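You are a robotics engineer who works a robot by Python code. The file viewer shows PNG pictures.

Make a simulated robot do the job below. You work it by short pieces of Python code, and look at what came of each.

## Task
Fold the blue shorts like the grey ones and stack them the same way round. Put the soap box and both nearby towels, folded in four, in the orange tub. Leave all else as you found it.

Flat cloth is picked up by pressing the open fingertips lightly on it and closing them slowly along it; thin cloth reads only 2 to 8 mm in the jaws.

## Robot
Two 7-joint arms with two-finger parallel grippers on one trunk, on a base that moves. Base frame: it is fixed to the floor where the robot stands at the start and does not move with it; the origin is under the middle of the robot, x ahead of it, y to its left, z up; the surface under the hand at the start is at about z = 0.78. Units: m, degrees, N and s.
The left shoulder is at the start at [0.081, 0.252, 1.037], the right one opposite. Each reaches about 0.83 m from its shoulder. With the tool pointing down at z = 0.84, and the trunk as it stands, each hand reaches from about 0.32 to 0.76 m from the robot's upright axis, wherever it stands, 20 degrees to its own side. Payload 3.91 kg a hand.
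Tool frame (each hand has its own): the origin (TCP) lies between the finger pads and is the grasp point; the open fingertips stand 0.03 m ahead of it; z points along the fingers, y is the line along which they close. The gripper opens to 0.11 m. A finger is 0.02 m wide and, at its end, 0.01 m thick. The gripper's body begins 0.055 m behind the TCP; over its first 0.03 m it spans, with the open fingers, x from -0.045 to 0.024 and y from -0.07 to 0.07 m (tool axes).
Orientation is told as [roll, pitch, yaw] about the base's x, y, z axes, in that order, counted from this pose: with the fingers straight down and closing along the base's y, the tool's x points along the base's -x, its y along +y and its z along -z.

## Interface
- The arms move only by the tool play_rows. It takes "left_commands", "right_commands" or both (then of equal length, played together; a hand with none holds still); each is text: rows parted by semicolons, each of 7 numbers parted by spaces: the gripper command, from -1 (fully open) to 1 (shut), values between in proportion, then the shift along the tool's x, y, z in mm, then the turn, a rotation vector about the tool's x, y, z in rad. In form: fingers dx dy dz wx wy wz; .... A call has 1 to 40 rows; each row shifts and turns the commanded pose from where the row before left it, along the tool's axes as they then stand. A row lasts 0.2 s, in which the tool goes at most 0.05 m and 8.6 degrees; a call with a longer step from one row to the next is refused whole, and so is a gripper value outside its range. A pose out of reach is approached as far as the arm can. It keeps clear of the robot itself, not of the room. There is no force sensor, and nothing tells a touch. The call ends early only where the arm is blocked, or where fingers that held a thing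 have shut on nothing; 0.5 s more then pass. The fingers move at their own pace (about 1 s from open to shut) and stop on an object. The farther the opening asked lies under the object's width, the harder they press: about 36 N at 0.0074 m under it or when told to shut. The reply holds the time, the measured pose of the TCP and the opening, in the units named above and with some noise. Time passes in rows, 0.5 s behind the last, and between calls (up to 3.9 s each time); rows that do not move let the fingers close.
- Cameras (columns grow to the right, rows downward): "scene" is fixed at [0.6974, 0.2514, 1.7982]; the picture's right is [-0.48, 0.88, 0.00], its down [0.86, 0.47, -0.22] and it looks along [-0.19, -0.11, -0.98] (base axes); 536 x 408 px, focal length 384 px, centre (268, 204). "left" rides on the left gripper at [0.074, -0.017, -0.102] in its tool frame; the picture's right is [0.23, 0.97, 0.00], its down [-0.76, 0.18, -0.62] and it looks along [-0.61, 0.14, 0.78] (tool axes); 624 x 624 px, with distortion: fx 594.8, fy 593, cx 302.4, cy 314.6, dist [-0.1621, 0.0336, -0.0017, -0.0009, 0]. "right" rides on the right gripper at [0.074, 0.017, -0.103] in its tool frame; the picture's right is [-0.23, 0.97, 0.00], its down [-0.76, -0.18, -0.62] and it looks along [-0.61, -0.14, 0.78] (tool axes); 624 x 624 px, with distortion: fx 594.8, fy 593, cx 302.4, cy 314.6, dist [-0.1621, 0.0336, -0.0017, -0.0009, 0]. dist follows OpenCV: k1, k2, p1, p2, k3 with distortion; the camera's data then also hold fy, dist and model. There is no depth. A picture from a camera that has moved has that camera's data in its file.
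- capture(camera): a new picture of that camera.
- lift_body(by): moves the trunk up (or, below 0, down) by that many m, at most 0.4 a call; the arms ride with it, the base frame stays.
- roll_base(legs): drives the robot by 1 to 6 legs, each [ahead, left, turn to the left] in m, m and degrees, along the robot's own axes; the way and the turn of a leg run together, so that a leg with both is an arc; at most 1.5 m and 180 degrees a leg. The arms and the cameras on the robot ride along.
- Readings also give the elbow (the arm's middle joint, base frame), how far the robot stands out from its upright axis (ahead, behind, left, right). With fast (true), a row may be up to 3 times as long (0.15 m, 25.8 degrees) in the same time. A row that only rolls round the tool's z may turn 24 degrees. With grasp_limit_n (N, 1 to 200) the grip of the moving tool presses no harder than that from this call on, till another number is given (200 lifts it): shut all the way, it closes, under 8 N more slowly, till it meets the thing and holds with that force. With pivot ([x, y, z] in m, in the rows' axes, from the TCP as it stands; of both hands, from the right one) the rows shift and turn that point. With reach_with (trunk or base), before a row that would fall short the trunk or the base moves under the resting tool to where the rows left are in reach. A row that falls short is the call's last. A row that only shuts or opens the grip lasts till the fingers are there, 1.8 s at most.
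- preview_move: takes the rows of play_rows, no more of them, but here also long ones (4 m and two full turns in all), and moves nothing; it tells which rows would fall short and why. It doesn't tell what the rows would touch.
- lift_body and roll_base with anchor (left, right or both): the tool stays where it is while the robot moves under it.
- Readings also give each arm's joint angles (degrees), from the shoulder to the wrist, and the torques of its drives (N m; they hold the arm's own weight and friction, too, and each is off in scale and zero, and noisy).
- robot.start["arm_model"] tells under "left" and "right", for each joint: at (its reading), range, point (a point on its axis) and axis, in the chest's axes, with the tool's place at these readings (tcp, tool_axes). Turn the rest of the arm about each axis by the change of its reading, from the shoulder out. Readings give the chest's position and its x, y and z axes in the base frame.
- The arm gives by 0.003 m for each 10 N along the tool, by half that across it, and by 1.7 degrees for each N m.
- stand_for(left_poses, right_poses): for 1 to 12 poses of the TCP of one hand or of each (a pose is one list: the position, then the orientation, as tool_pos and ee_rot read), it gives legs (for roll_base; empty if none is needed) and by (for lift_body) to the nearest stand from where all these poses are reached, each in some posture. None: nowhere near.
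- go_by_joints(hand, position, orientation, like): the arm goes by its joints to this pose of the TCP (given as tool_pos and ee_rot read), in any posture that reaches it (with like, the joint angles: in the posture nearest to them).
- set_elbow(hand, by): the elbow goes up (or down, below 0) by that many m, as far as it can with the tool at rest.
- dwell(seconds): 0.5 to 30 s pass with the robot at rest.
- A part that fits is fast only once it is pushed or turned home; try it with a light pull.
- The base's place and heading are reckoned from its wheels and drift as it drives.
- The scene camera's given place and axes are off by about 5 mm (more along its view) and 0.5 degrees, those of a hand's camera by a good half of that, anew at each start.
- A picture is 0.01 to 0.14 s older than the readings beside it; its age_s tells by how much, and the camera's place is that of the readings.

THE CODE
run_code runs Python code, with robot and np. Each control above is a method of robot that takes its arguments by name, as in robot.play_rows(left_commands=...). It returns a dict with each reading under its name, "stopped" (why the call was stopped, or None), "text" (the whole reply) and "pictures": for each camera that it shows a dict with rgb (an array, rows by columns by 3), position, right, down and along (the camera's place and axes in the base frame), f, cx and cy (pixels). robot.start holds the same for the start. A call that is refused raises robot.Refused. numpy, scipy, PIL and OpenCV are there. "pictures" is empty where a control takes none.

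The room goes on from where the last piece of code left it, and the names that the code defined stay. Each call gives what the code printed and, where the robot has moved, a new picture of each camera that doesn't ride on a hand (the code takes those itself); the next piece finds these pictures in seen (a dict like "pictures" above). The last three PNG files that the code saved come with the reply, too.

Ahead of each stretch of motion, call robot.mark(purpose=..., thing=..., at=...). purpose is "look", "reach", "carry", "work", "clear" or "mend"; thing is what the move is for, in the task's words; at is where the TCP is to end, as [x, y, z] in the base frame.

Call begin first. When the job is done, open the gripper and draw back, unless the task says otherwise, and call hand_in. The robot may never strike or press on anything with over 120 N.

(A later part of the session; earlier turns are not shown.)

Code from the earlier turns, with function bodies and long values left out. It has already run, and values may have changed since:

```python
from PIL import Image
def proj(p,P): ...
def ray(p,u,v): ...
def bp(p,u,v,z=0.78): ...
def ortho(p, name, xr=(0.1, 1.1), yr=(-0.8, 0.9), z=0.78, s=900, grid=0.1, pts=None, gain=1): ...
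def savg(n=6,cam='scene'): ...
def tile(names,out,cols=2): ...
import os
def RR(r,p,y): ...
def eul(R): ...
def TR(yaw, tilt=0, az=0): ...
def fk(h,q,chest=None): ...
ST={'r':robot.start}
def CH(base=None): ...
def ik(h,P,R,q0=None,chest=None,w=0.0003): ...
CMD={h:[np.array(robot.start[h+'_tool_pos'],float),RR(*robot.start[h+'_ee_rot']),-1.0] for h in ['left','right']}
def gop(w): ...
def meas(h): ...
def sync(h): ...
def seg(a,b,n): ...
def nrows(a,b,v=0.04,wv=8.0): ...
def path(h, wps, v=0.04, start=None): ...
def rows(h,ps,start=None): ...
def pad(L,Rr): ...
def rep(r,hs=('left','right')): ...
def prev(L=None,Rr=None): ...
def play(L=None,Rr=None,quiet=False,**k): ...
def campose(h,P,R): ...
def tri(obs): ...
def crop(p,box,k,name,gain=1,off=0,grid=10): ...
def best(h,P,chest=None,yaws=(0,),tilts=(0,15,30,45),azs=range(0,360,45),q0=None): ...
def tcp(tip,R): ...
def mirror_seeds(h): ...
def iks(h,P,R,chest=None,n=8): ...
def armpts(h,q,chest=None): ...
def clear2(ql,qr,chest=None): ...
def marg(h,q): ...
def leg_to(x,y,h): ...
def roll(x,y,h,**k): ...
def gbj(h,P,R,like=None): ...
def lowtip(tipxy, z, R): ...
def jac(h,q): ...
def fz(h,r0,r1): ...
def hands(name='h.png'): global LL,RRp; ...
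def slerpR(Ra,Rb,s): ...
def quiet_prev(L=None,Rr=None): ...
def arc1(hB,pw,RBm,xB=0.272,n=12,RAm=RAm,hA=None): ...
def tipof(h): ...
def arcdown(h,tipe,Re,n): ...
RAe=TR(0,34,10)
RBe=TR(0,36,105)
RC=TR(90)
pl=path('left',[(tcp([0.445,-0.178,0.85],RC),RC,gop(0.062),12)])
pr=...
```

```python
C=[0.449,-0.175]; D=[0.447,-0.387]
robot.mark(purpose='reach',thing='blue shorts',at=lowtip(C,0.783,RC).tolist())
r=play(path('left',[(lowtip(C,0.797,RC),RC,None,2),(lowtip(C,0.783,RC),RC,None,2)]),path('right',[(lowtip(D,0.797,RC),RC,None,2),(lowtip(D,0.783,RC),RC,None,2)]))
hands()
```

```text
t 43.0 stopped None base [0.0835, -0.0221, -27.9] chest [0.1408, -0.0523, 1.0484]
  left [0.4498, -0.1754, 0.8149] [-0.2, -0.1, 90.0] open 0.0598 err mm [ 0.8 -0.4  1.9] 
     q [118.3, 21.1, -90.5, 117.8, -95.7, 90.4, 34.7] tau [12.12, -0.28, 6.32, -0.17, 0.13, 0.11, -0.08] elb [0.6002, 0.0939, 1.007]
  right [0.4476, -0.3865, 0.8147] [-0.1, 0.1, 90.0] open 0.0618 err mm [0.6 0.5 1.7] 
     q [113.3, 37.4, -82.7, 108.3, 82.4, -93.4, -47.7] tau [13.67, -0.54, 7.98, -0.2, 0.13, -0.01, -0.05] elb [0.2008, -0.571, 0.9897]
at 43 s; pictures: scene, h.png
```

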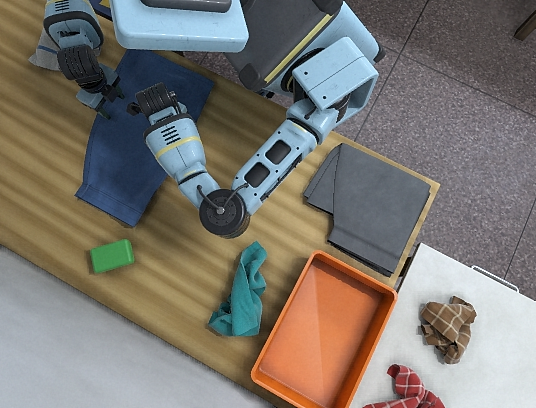

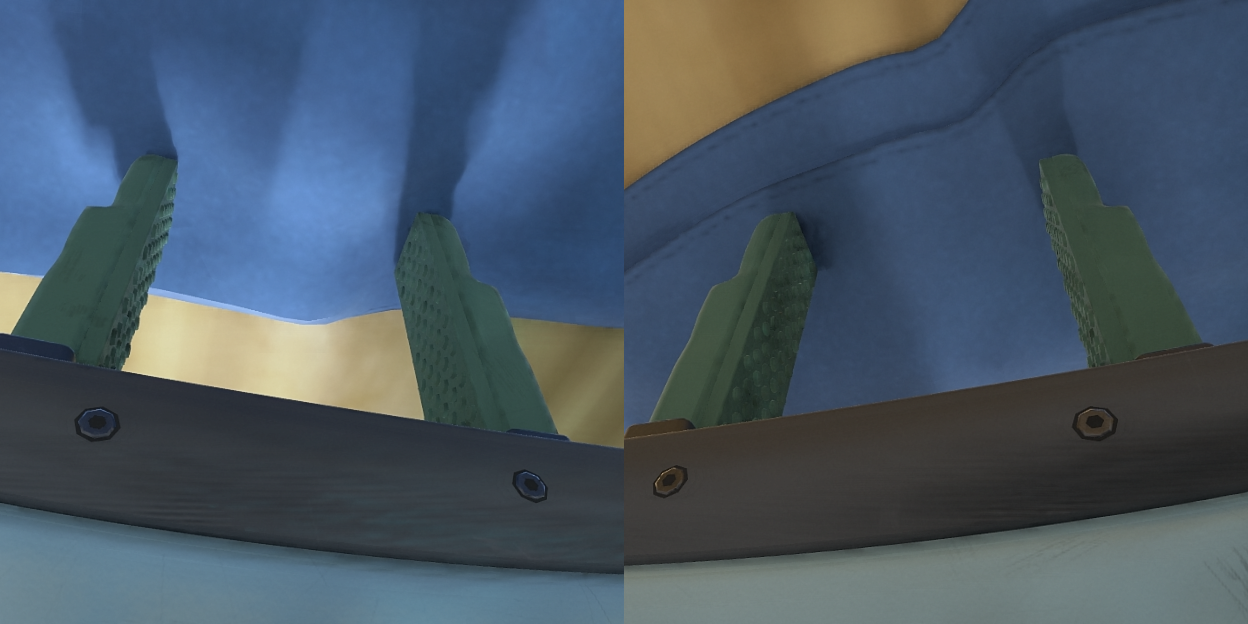

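```python
robot.mark(purpose='work',thing='blue shorts',at=lowtip(C,0.782,RC).tolist())
r=play(path('left',[(lowtip(C,0.7815,RC),RC,gop(0.052),1),(None,None,1.0,5)]),path('right',[(lowtip(D,0.7815,RC),RC,gop(0.052),1),(None,None,1.0,5)]))
hands(); S=savg(); ortho(S,'o.png',xr=(0.1,0.95),yr=(-0.8,0.3),s=1200)
```

```text
t 46.0 stopped None base [0.0835, -0.0221, -27.9] chest [0.1407, -0.0521, 1.0483]
  left [0.4498, -0.1752, 0.8154] [-0.2, 0.6, 90.3] open 0.009 err mm [ 0.8 -0.2  3.9] 
     q [118.1, 21.4, -90.3, 118.2, -96.2, 90.0, 35.0] tau [10.37, -0.65, 4.79, -0.1, 0.3, 0.1, -0.16] elb [0.6002, 0.0959, 1.006]
  right [0.448, -0.3855, 0.8158] [-0.4, 0.0, 90.0] open 0.0086 err mm [1.  1.5 4.3] 
     q [113.3, 37.4, -82.6, 108.5, 82.2, -93.3, -47.6] tau [11.97, 0.49, 6.49, -0.28, 0.17, -0.41, -0.02] elb [0.2008, -0.571, 0.9897]
at 46 s; pictures: scene, h.png, o.png
```

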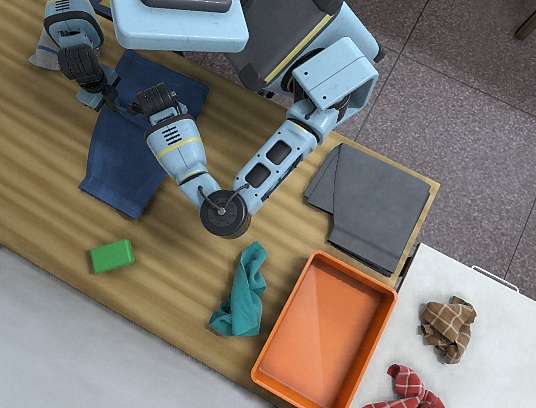

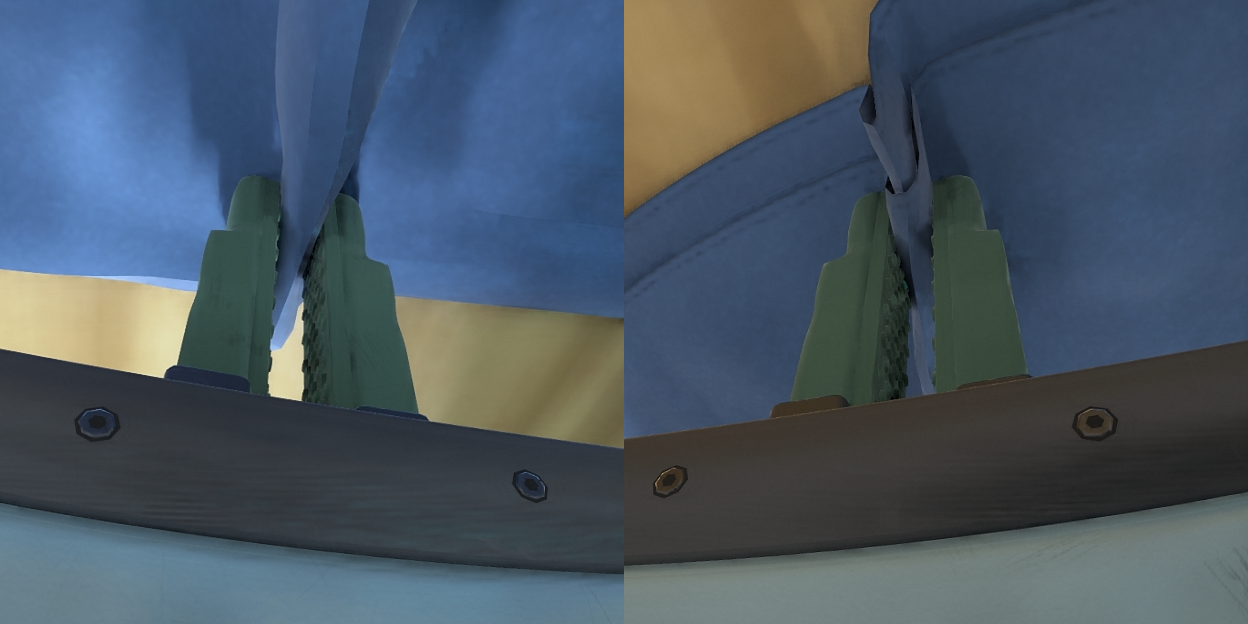

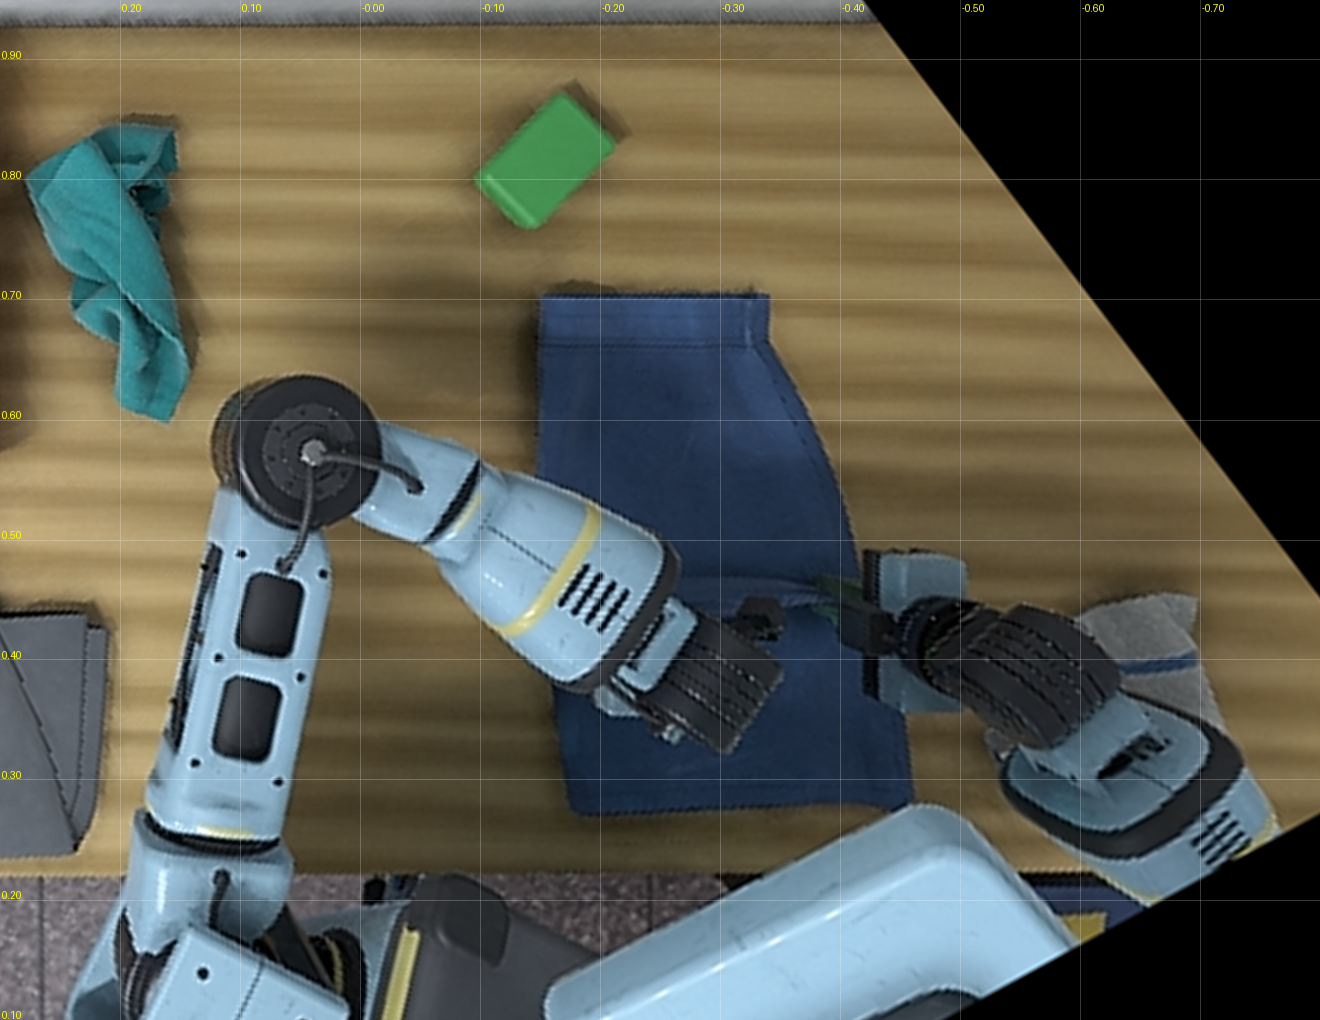

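```python
robot.mark(purpose='carry',thing='blue shorts',at=[0.449,-0.175,1.13])
pl=path('left',[(lowtip(C,0.90,RC),RC,None,4)]); pr=path('right',[(lowtip([0.449,-0.387],0.90,RC),RC,None,4)])
if 'every row' in prev(pl,pr):
    play(pl,pr,quiet=True)
    r=robot.lift_body(by=0.2); ST['r']=r; sync('left'); sync('right'); print(r['text'])
    hands(); S=savg(); Image.fromarray(S['rgb']).resize((1072,816),Image.LANCZOS).save('s.png')
```

```text
every row is in reach
time: 50.6
left_tool_pos: [0.4503, -0.1758, 1.128]
left_ee_rot: [0.1, 0.1, 89.9]
left_opening: 0.0077
left_joint angles: [102.6, 19.4, -79.3, 104.3, -85.8, 100.3, 23.2]
left_joint torques: [16.04, -0.26, 8.76, -1.17, 0.07, 0.23, -0.04]
left_elbow: [0.542, 0.1139, 1.2601]
right_tool_pos: [0.4499, -0.3871, 1.1273]
right_ee_rot: [0.1, -0.1, 90.1]
right_opening: 0.0083
right_joint angles: [91.8, 28.0, -64.2, 90.9, 81.8, -111.4, -58.5]
right_joint torques: [18.3, 0.68, 9.68, 0.54, -0.01, -0.21, 0.01]
right_elbow: [0.1891, -0.5129, 1.21]
trunk travel left (down, up): [-0.498, 0.016]
robot x, y, heading: [0.0836, -0.0221, -27.9]
stands out: [0.56, 0.28, 0.39, 0.46]
chest position: [0.0831, -0.0216, 1.2496]
chest axes: [[0.8673, -0.4594, -0.1919], [0.4681, 0.8837, 0.0], [0.1696, -0.0898, 0.9814]]
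at 52 s; pictures: scene, h.png, s.png
```

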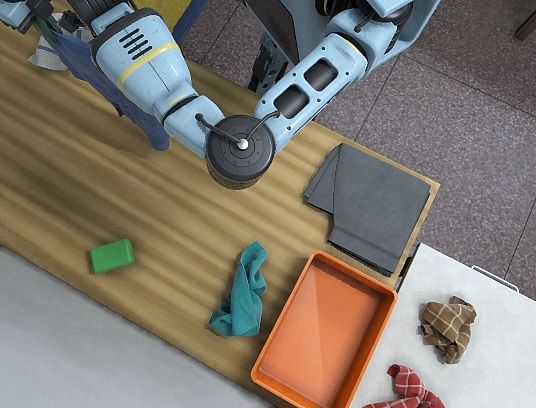

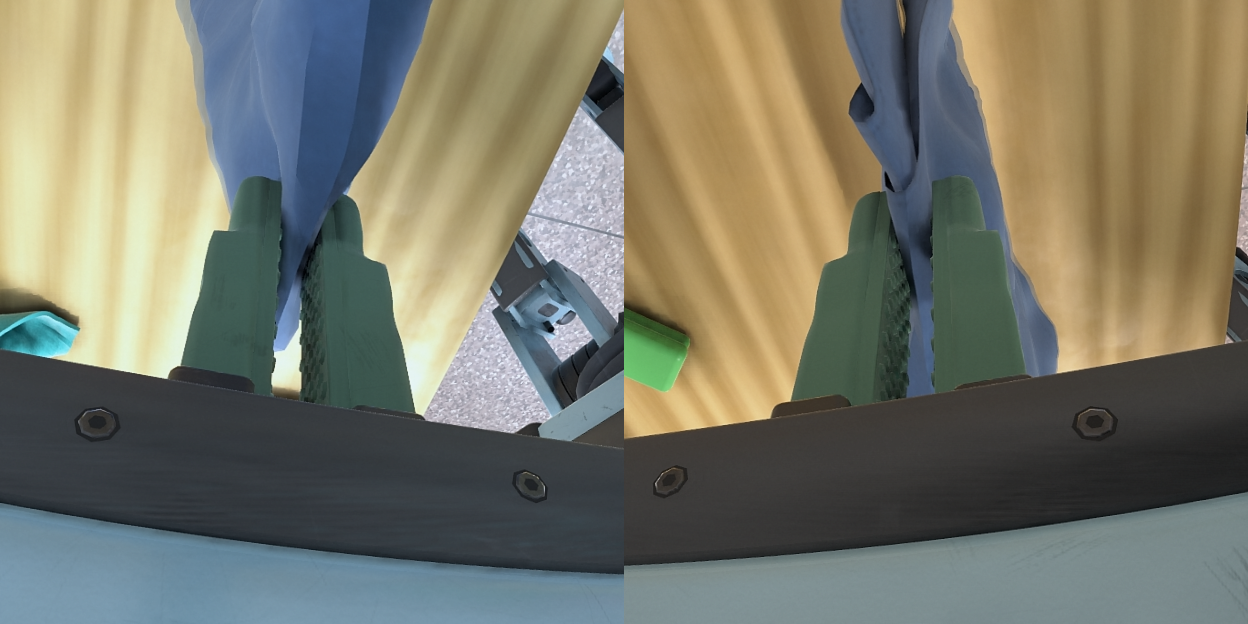

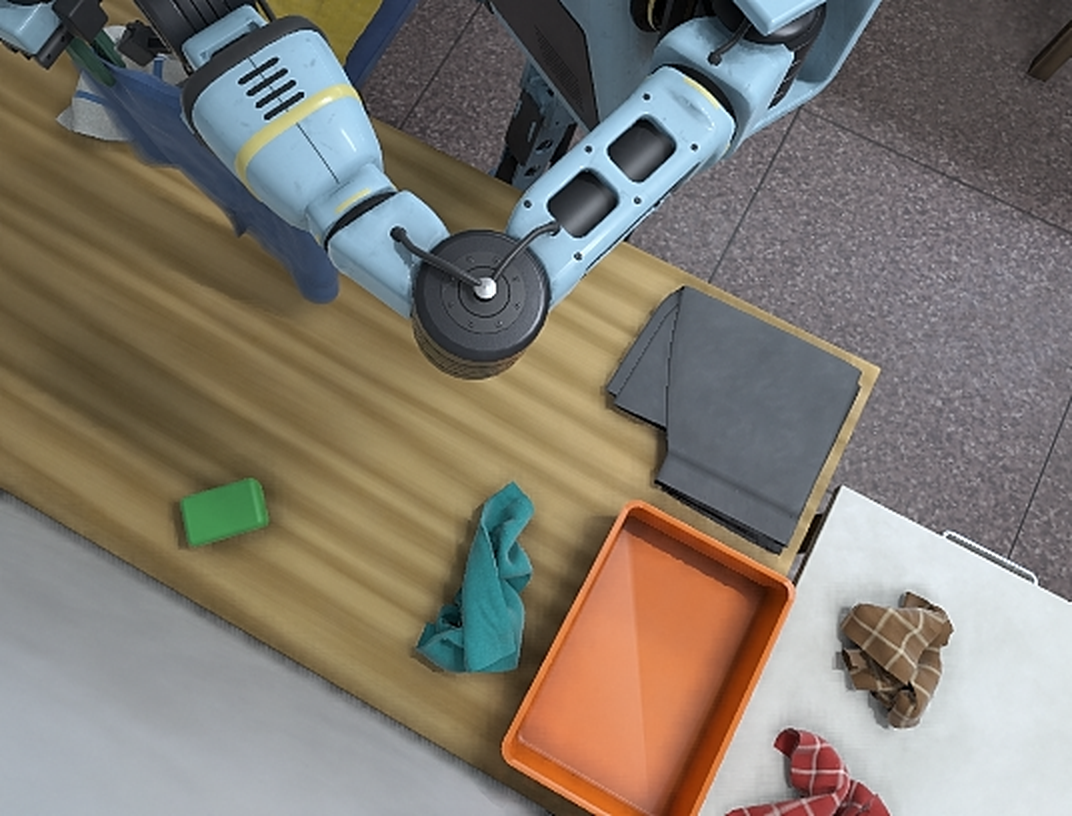

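```python
print('brown leg foot',bp(S,518,39,0.0).round(2),'top edge floor',[bp(S,u,0,0.0).round(2)[:2] for u in (380,430,480,535)])
robot.mark(purpose='carry',thing='blue shorts',at=[0.29,0.41,1.128])
roll(-0.11,0.37,-3)
hands(); S=savg(); ortho(S,'o.png',xr=(0.0,0.95),yr=(-0.2,0.9),s=1200)
```

```text
brown leg foot [-1.08  0.79  0.  ] top edge floor [array([-0.95,  0.04]), array([-1.08,  0.28]), array([-1.21,  0.52]), array([-1.36,  0.79])]
t 55.5 stopped None base [-0.1128, 0.3793, -2.3] chest [-0.1169, 0.3755, 1.2498]
  left [0.2808, 0.394, 1.1295] [0.0, -0.2, 115.5] open 0.0077 err mm [0. 0. 0.] 
     q [102.8, 19.1, -79.3, 104.0, -85.5, 100.6, 23.4] tau [16.03, -0.29, 8.87, -1.61, -0.07, 0.25, 0.11] elb [0.2401, 0.6951, 1.2609]
  right [0.3717, 0.2032, 1.1292] [-0.1, 0.0, 115.4] open 0.0083 err mm [0. 0. 0.] 
     q [92.0, 28.1, -64.2, 91.1, 81.8, -111.4, -58.2] tau [17.92, -0.27, 9.66, 0.14, -0.03, -0.07, -0.16] elb [0.1911, -0.022, 1.2111]
at 56 s; pictures: scene, h.png, o.png
```

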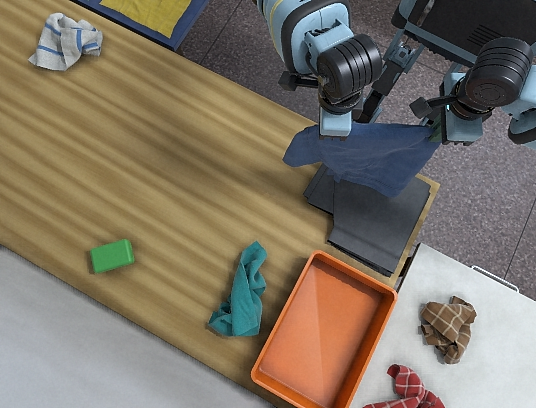

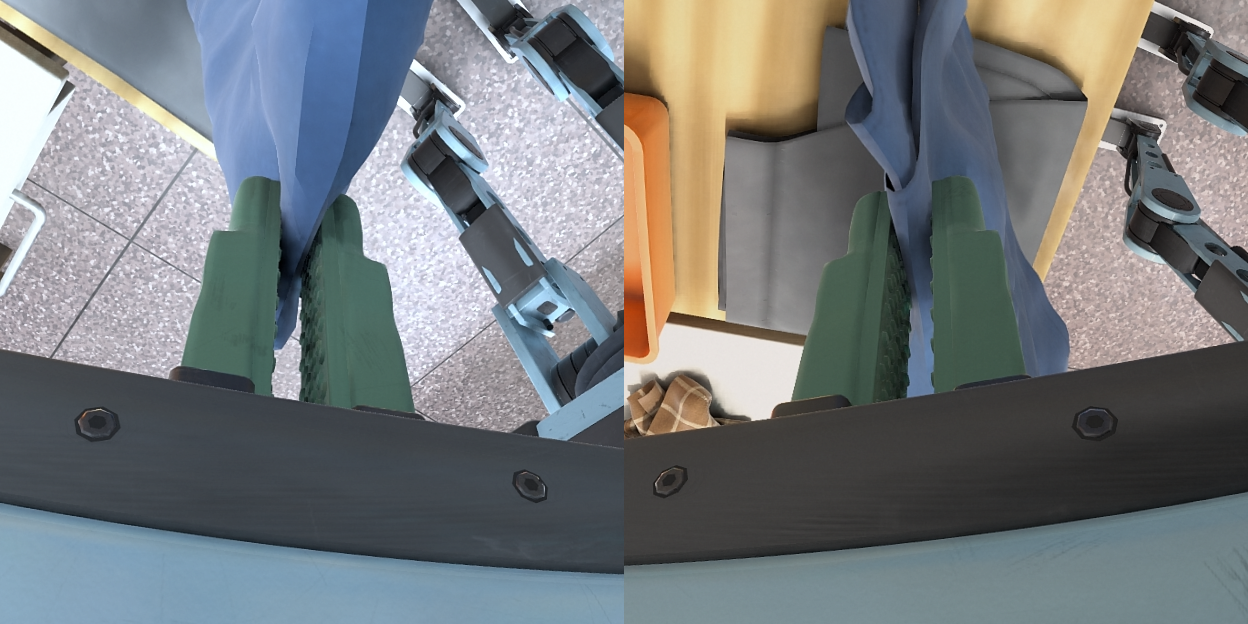

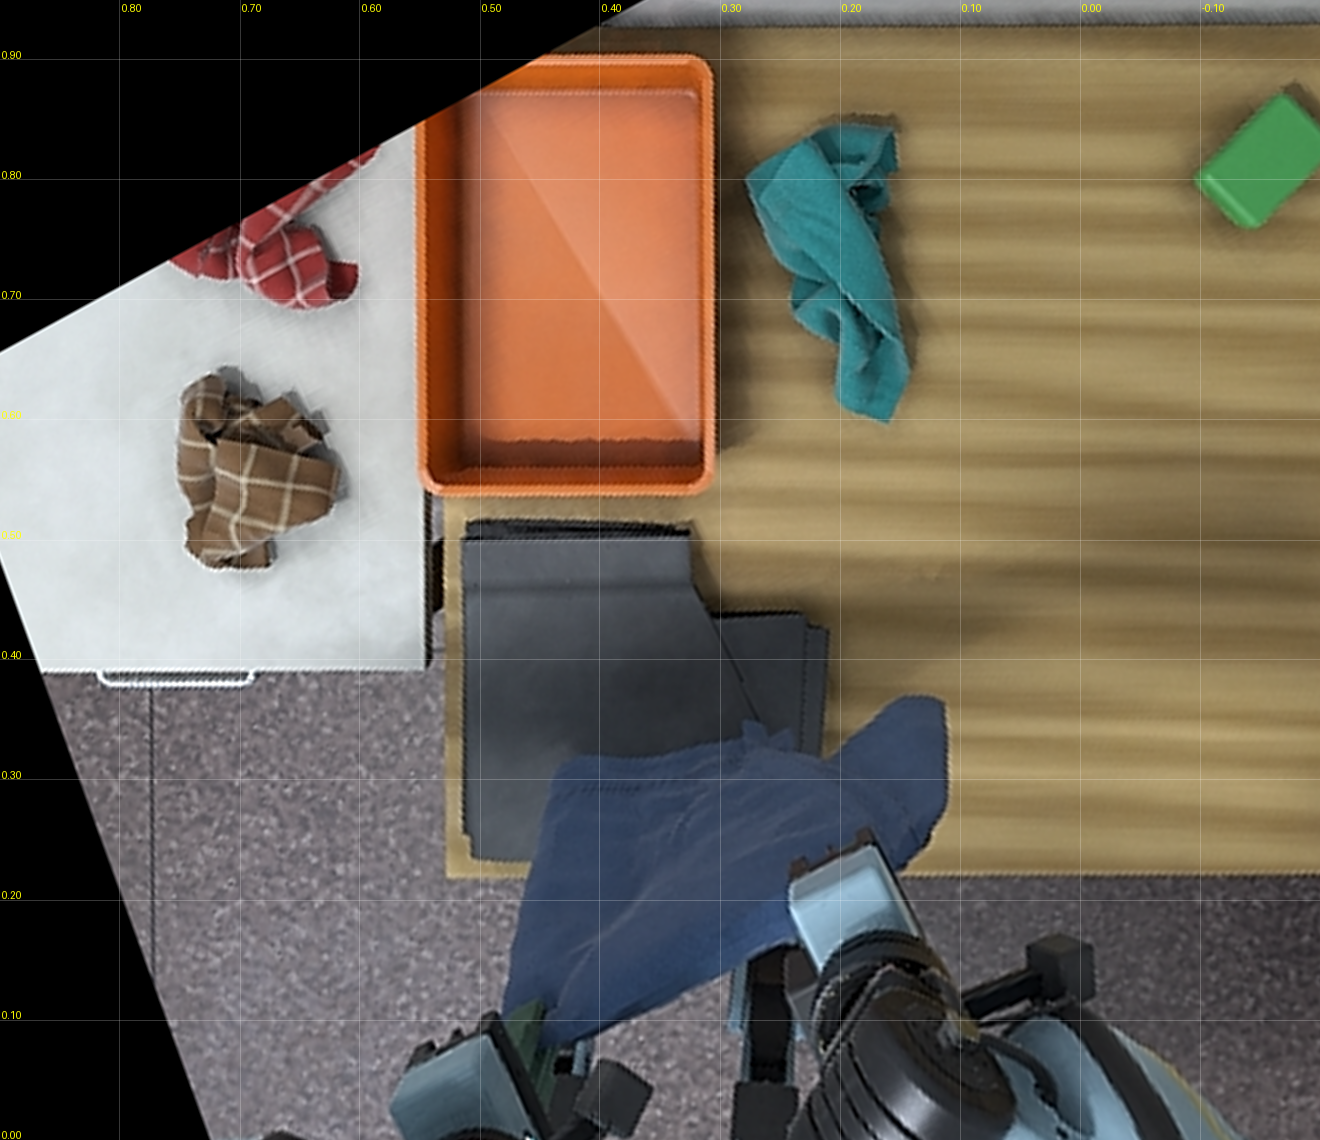

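```python
print('waist side',bp(RRp,102,134,0.798).round(4),'ref .507 .322')
print('waist fold',bp(RRp,102,322,0.801).round(4),'ref .502 .509')
print('near right',bp(RRp,463,100,0.795).round(4),'ref .246 .237')
print('hem',bp(RRp,202,27,0.797).round(4),'ref .441 .227')
ortho(RRp,'a.png',xr=(0.2,0.6),yr=(0.18,0.58),z=0.798,s=1500,grid=0.05)
ortho(S,'b.png',xr=(0.2,0.6),yr=(0.18,0.58),z=0.798,s=1500,grid=0.05)
tile(['a.png','b.png'],'t.png'); os.remove('a.png'); os.remove('b.png')
def laypath(yL,yR,x0,x1,dxR=0):
    Ra=TR(90,22,0); Rb=TR(90,25,0); Re=TR(90,45,0)
    out=[]
    for h,y,dx in (('left',yL,0),('right',yR,dxR)):
        w=[(tcp([x0+dx,y,1.085],Ra),Ra,None,9)]
        w+=[(tcp([x0+dx-0.005,y,1.055],Ra),Ra,None,2)]
        w+=[(tcp([x1+dx+0.012,y,0.835],Re),Re,None,14)]
        w+=[(tcp([x1+dx,y,0.818],Re),Re,None,2)]
        out.append(path(h,w))
    return out
pl,pr=laypath(0.475,0.263,0.53,0.262)
prev(pl,pr)
```

```text
waist side [0.5035 0.3268 0.798 ] ref .507 .322
waist fold [0.4999 0.5157 0.801 ] ref .502 .509
near right [0.2406 0.2437 0.795 ] ref .246 .237
hem [0.4372 0.2333 0.797 ] ref .441 .227
every row is in reach
at 56 s; pictures: scene, t.png
```

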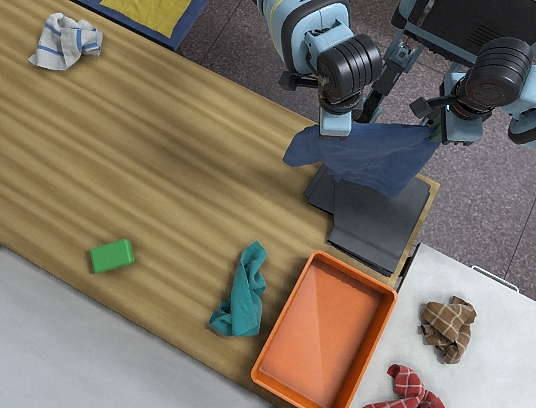

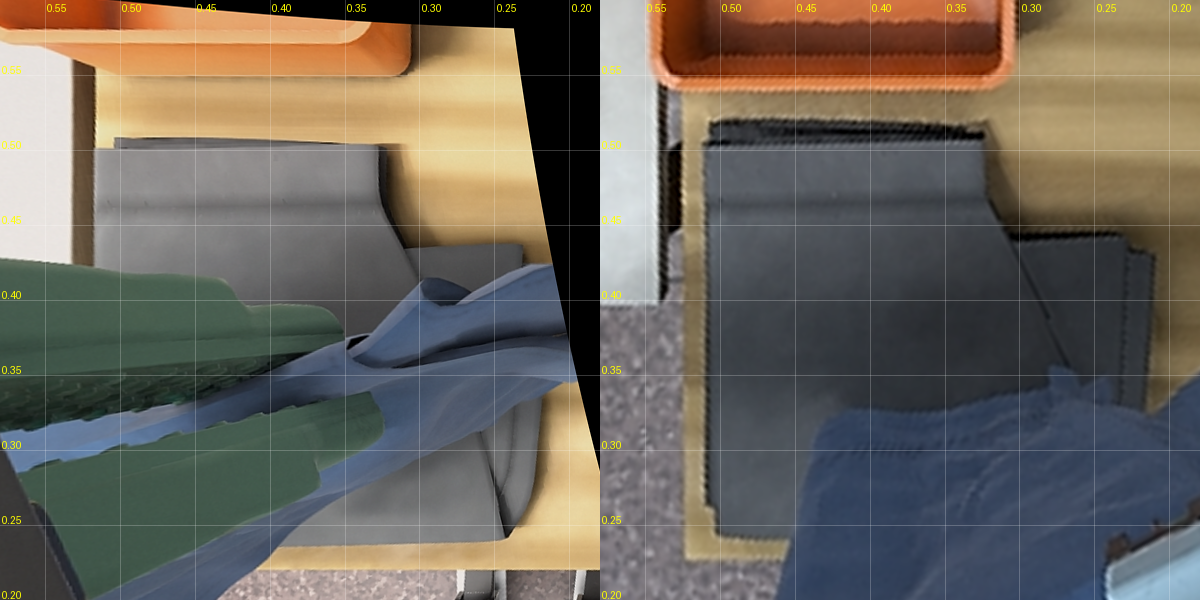

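```python
pl,pr=laypath(0.479,0.268,0.53,0.262,0.001)
robot.mark(purpose='carry',thing='blue shorts',at=pl[-1][0].tolist())
play(pl[:17],pr[:17]); restL,restR=pl[17:],pr[17:]
hands(); S=savg(); ortho(S,'o.png',xr=(0.15,0.7),yr=(0.05,0.7),s=1700,z=0.8,gain=1.4)
```

```text
t 60.3 stopped None base [-0.1129, 0.3796, -2.3] chest [-0.1174, 0.3764, 1.2501]
  left [0.4013, 0.4796, 0.9854] [-31.6, 0.1, 90.2] open 0.0074 err mm [-0.6  0.6 -0.3] 
     q [90.3, 32.9, -94.2, 107.4, -133.2, 77.9, -6.6] tau [15.8, -0.51, 8.96, -0.16, -0.59, 0.1, -0.09] elb [0.2089, 0.7712, 1.1899]
  right [0.402, 0.2691, 0.9862] [-31.5, -0.2, 90.0] open 0.008 err mm [-0.9  1.1  0.5] 
     q [80.6, 27.2, -81.7, 102.8, 42.2, -82.6, -17.3] tau [16.91, -0.65, 10.25, 0.86, -0.53, 0.07, -0.08] elb [0.178, -0.014, 1.143]
at 61 s; pictures: scene, h.png, o.png
```

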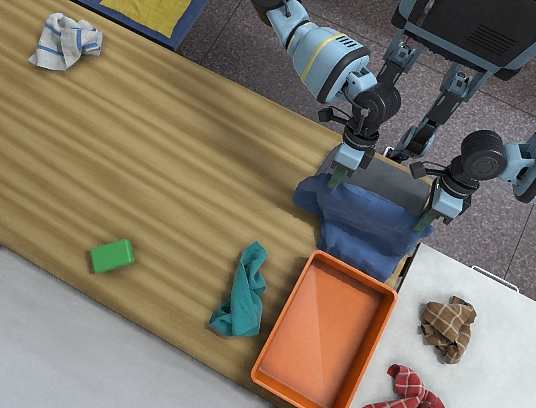

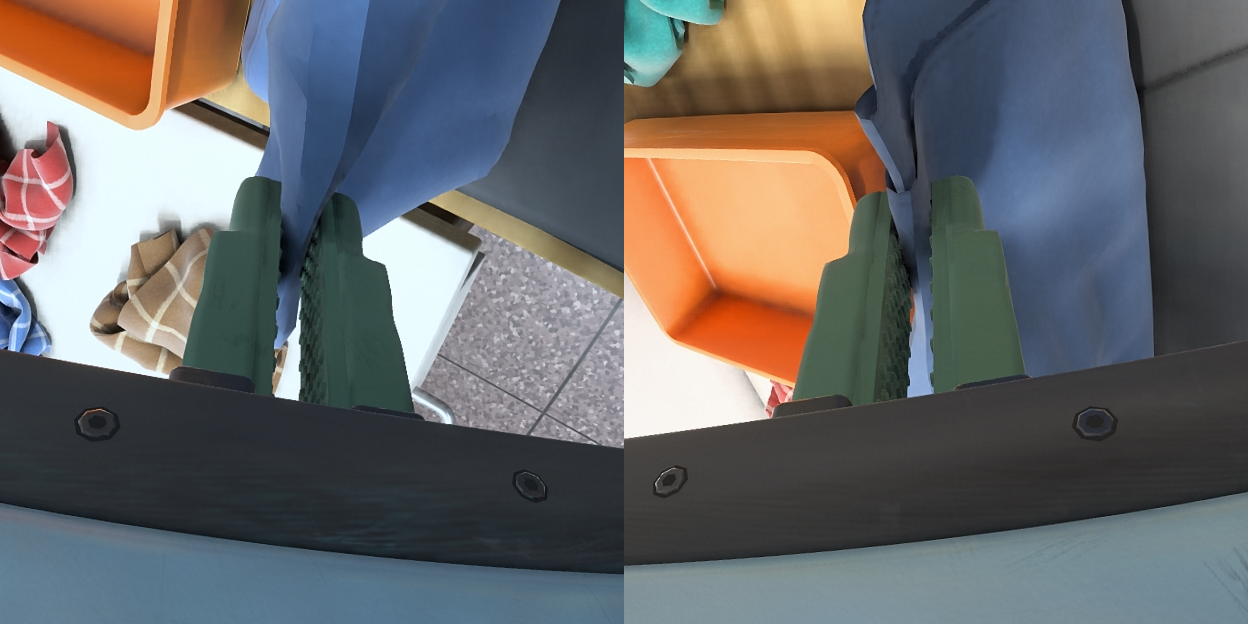

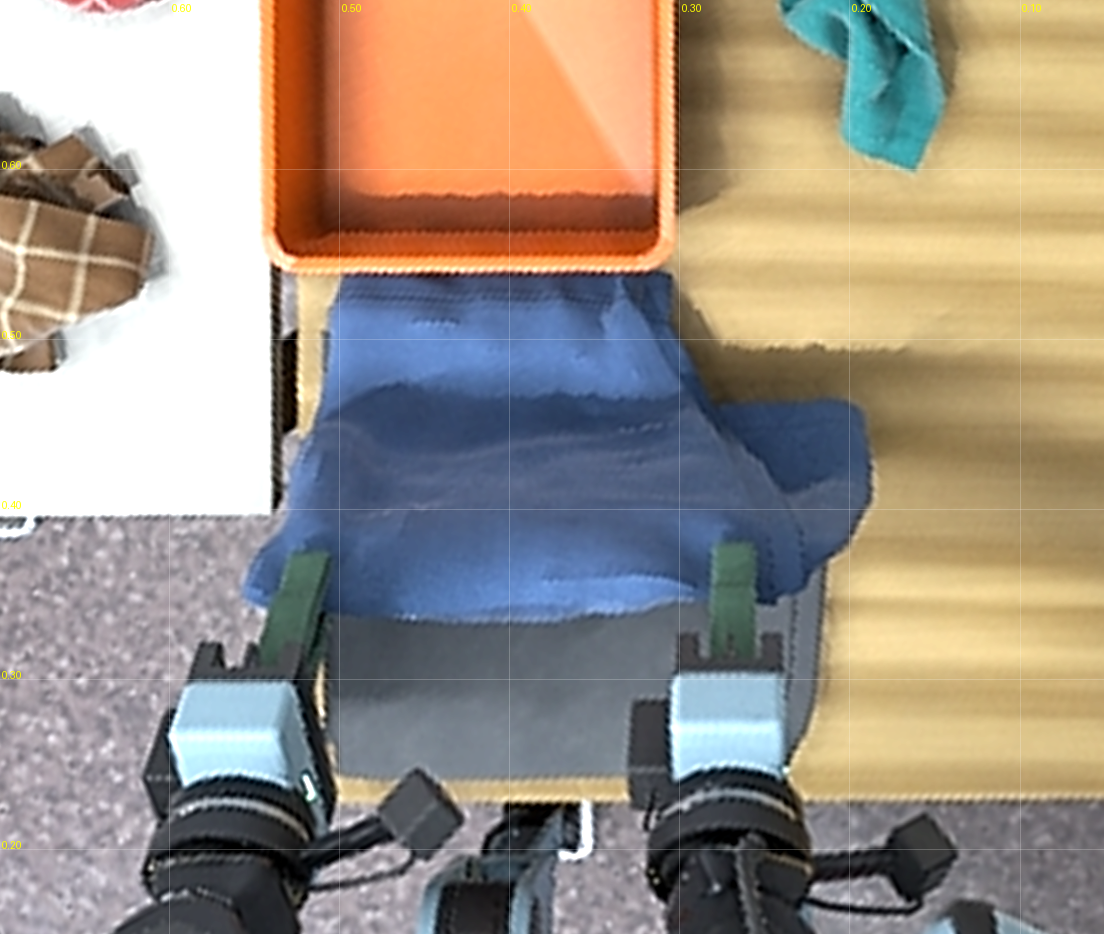

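```python
n=len(restL)
sh=lambda ps:[(p[0]+np.array([0,0.004*(k+1)/n,0]),p[1],p[2]) for k,p in enumerate(ps)]
play(sh(restL),sh(restR))
hands(); S=savg(); ortho(S,'o.png',xr=(0.15,0.7),yr=(0.05,0.7),s=1700,z=0.81,gain=1.4,grid=0.05)
```

```text
t 63.4 stopped None base [-0.113, 0.3796, -2.3] chest [-0.1172, 0.3761, 1.2496]
  left [0.2411, 0.4834, 0.8393] [-45.0, 0.2, 90.2] open 0.0077 err mm [0.3 0.4 0.1] 
     q [96.3, 9.7, -146.1, 122.0, -163.9, 84.3, 57.8] tau [10.8, -0.74, 4.23, 2.2, 0.04, 0.51, -0.17] elb [0.242, 0.6532, 1.193]
  right [0.2408, 0.2732, 0.8397] [-44.9, 0.2, 90.0] open 0.008 err mm [-1.   1.2  0.5] 
     q [59.2, 30.3, -101.6, 119.0, -2.9, -87.1, 8.2] tau [10.03, -0.02, 6.51, 3.98, -0.34, -0.2, -0.07] elb [0.1071, -0.028, 1.0391]
at 63 s; pictures: scene, h.png, o.png
```

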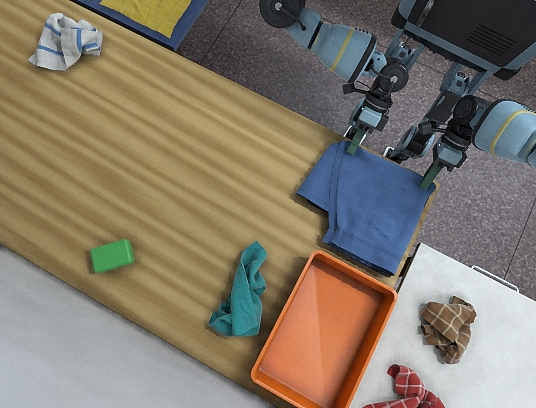

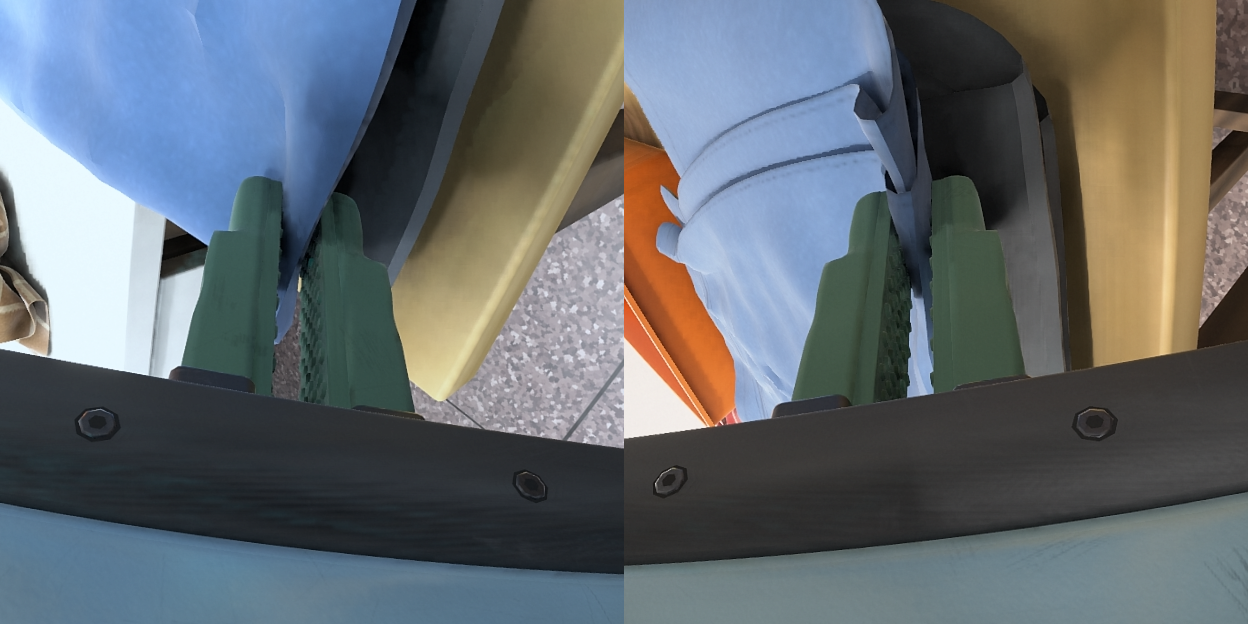

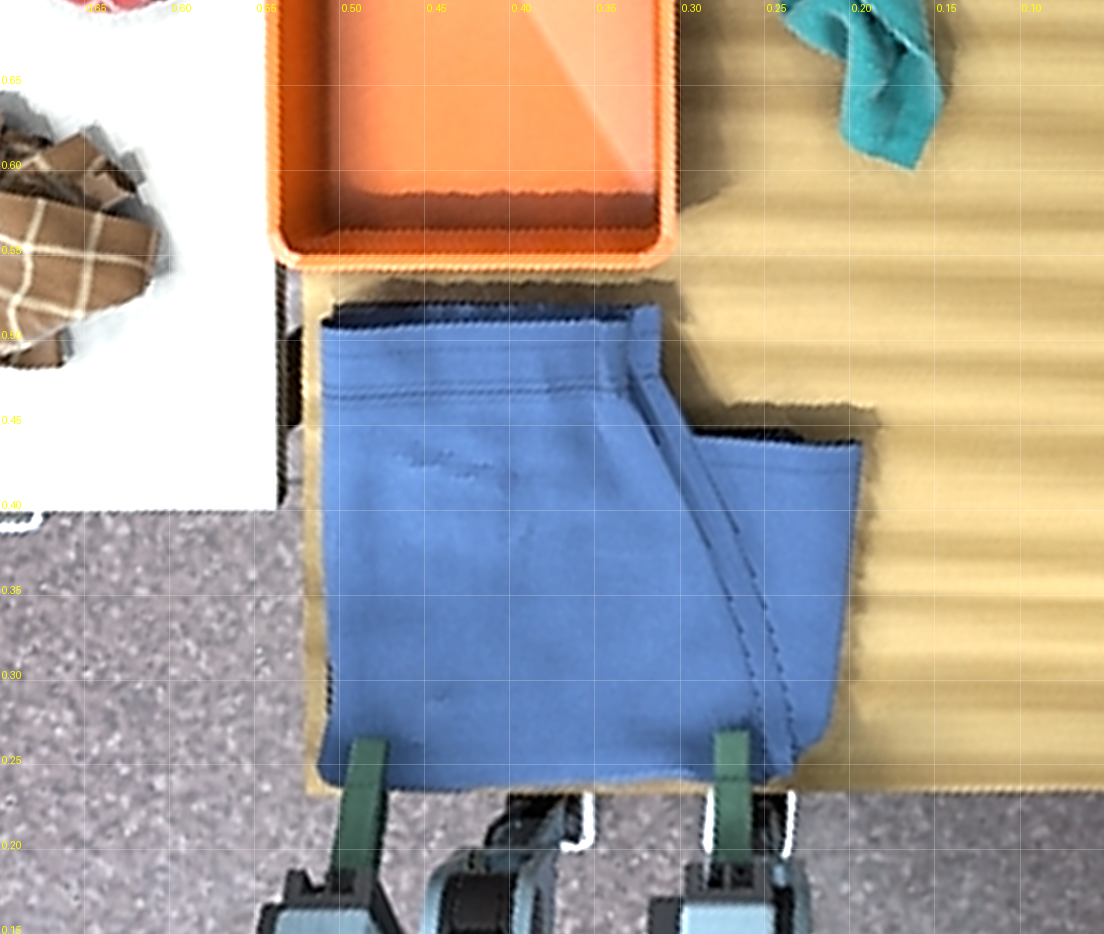

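```python
def rel(h):
    p,R,_=CMD[h]
    return path(h,[(p+[0.001,0,0.004],R,gop(0.03),2),(p+[-0.02,0,0.012],R,gop(0.03),2),(p+[-0.035,0,0.05],R,gop(0.03),2),(p+[-0.005,0,0.13],TR(85,25,0),gop(0.04),3)])
pl,pr=rel('left'),rel('right')
if 'every row' in prev(pl,pr):
    robot.mark(purpose='clear',thing='blue shorts',at=pl[-1][0].tolist())
    play(pl,pr)
    hands(); S=savg(); ortho(S,'o.png',xr=(0.15,0.7),yr=(0.05,0.7),s=1700,z=0.81,gain=1.4,grid=0.05)
    ortho(S,'o2.png',xr=(0.15,0.95),yr=(-0.8,0.35),s=1300,z=0.80,gain=1.2,grid=0.05)
```

```text
every row is in reach
t 65.8 stopped None base [-0.113, 0.3796, -2.3] chest [-0.1173, 0.3764, 1.2495]
  left [0.2356, 0.4837, 0.9694] [-24.9, -2.0, 85.5] open 0.04 err mm [-0.2  0.7  0.2] 
     q [116.0, 25.3, -128.0, 135.2, -128.1, 69.9, 27.5] tau [12.4, -0.88, 5.95, -0.47, -0.48, 0.5, -0.01] elb [0.2231, 0.7351, 1.308]
  right [0.2362, 0.2727, 0.9696] [-24.9, -2.0, 85.5] open 0.04 err mm [-0.6  0.7  0.4] 
     q [68.8, 30.5, -79.7, 131.0, 38.7, -102.5, 2.0] tau [12.37, -0.51, 8.02, 1.9, -0.29, -0.17, -0.08] elb [0.1431, -0.0309, 1.0889]
at 66 s; pictures: scene, h.png, o.png, o2.png
```

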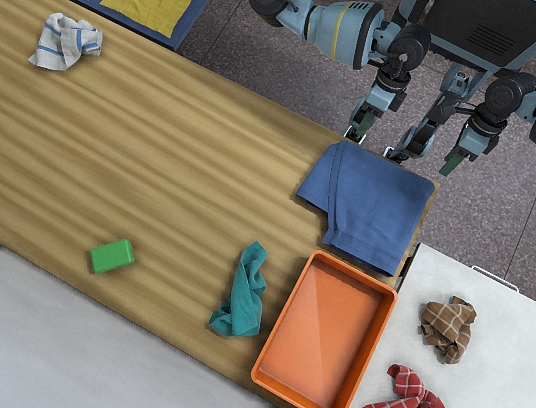

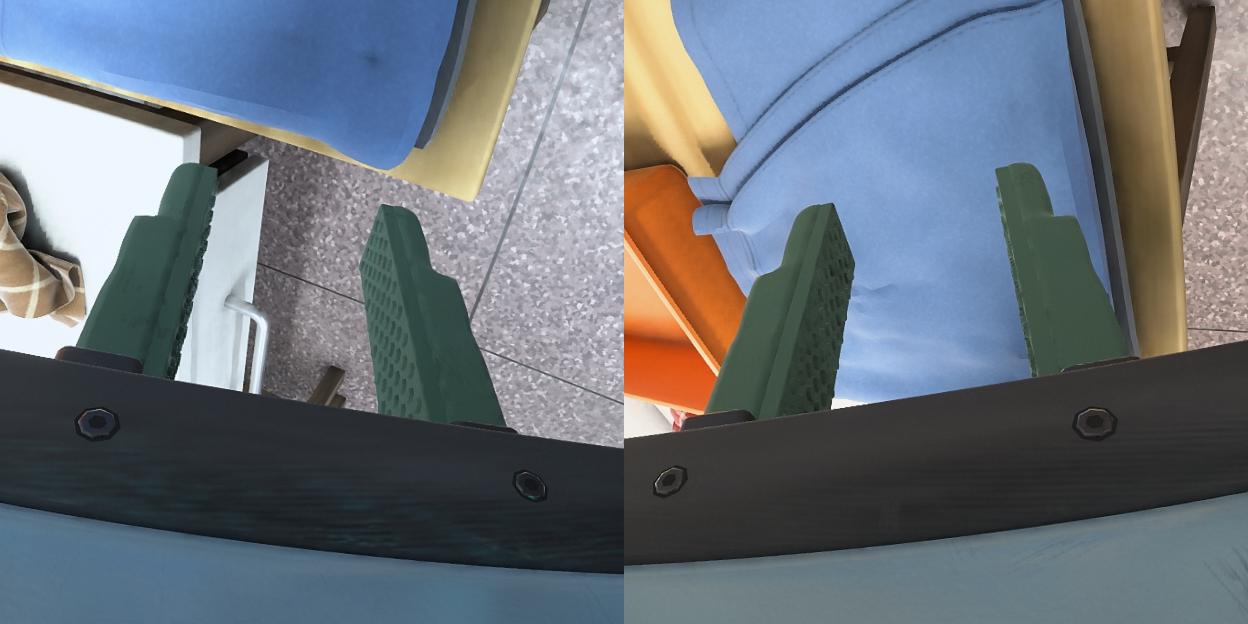

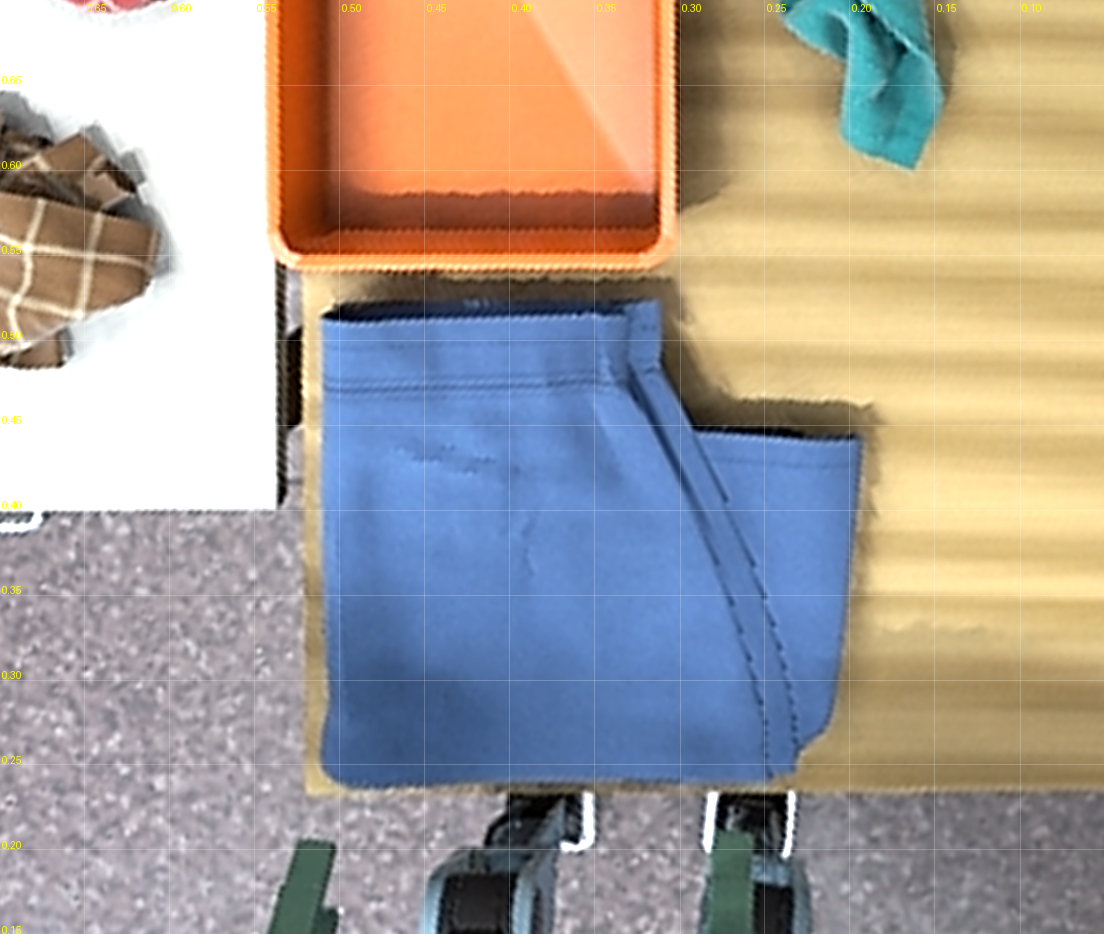

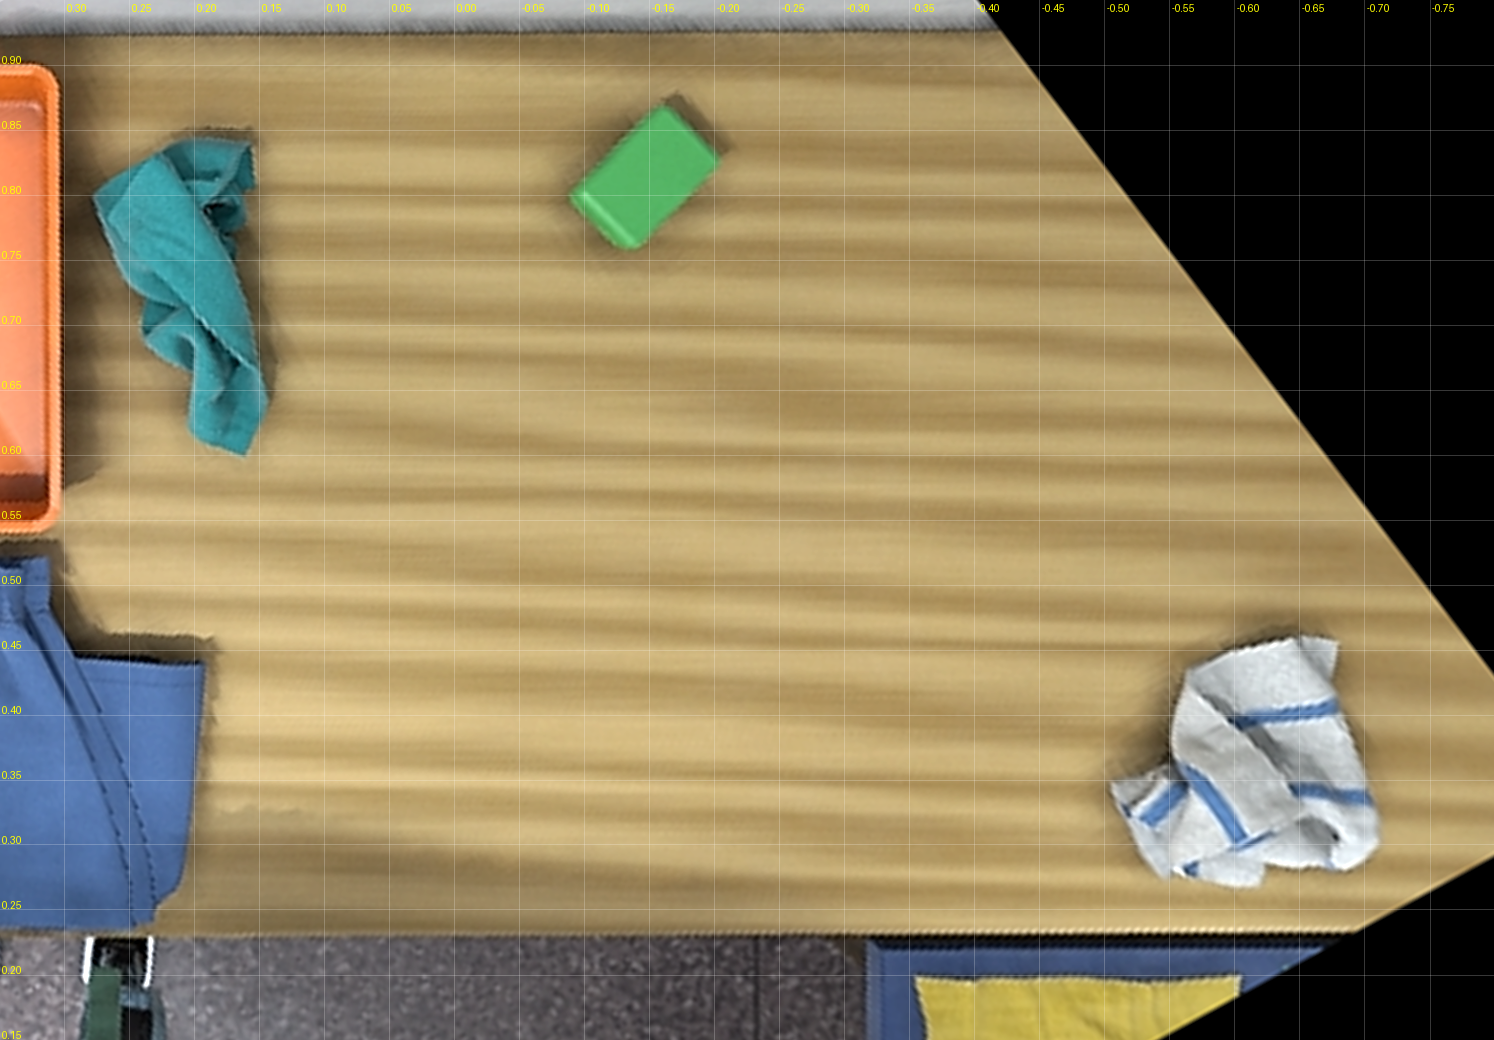

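```python
crop(RRp,(0,140,160,440),4,'z1.png',grid=20)
crop(S,(245,240,405,408),7,'z2.png')
ortho(S,'o2.png',xr=(0.57,0.88),yr=(0.1,0.32),z=0.80,s=3600,gain=1.4,grid=0.05)
```

```text
at 66 s; pictures: z1.png, z2.png, o2.png
```

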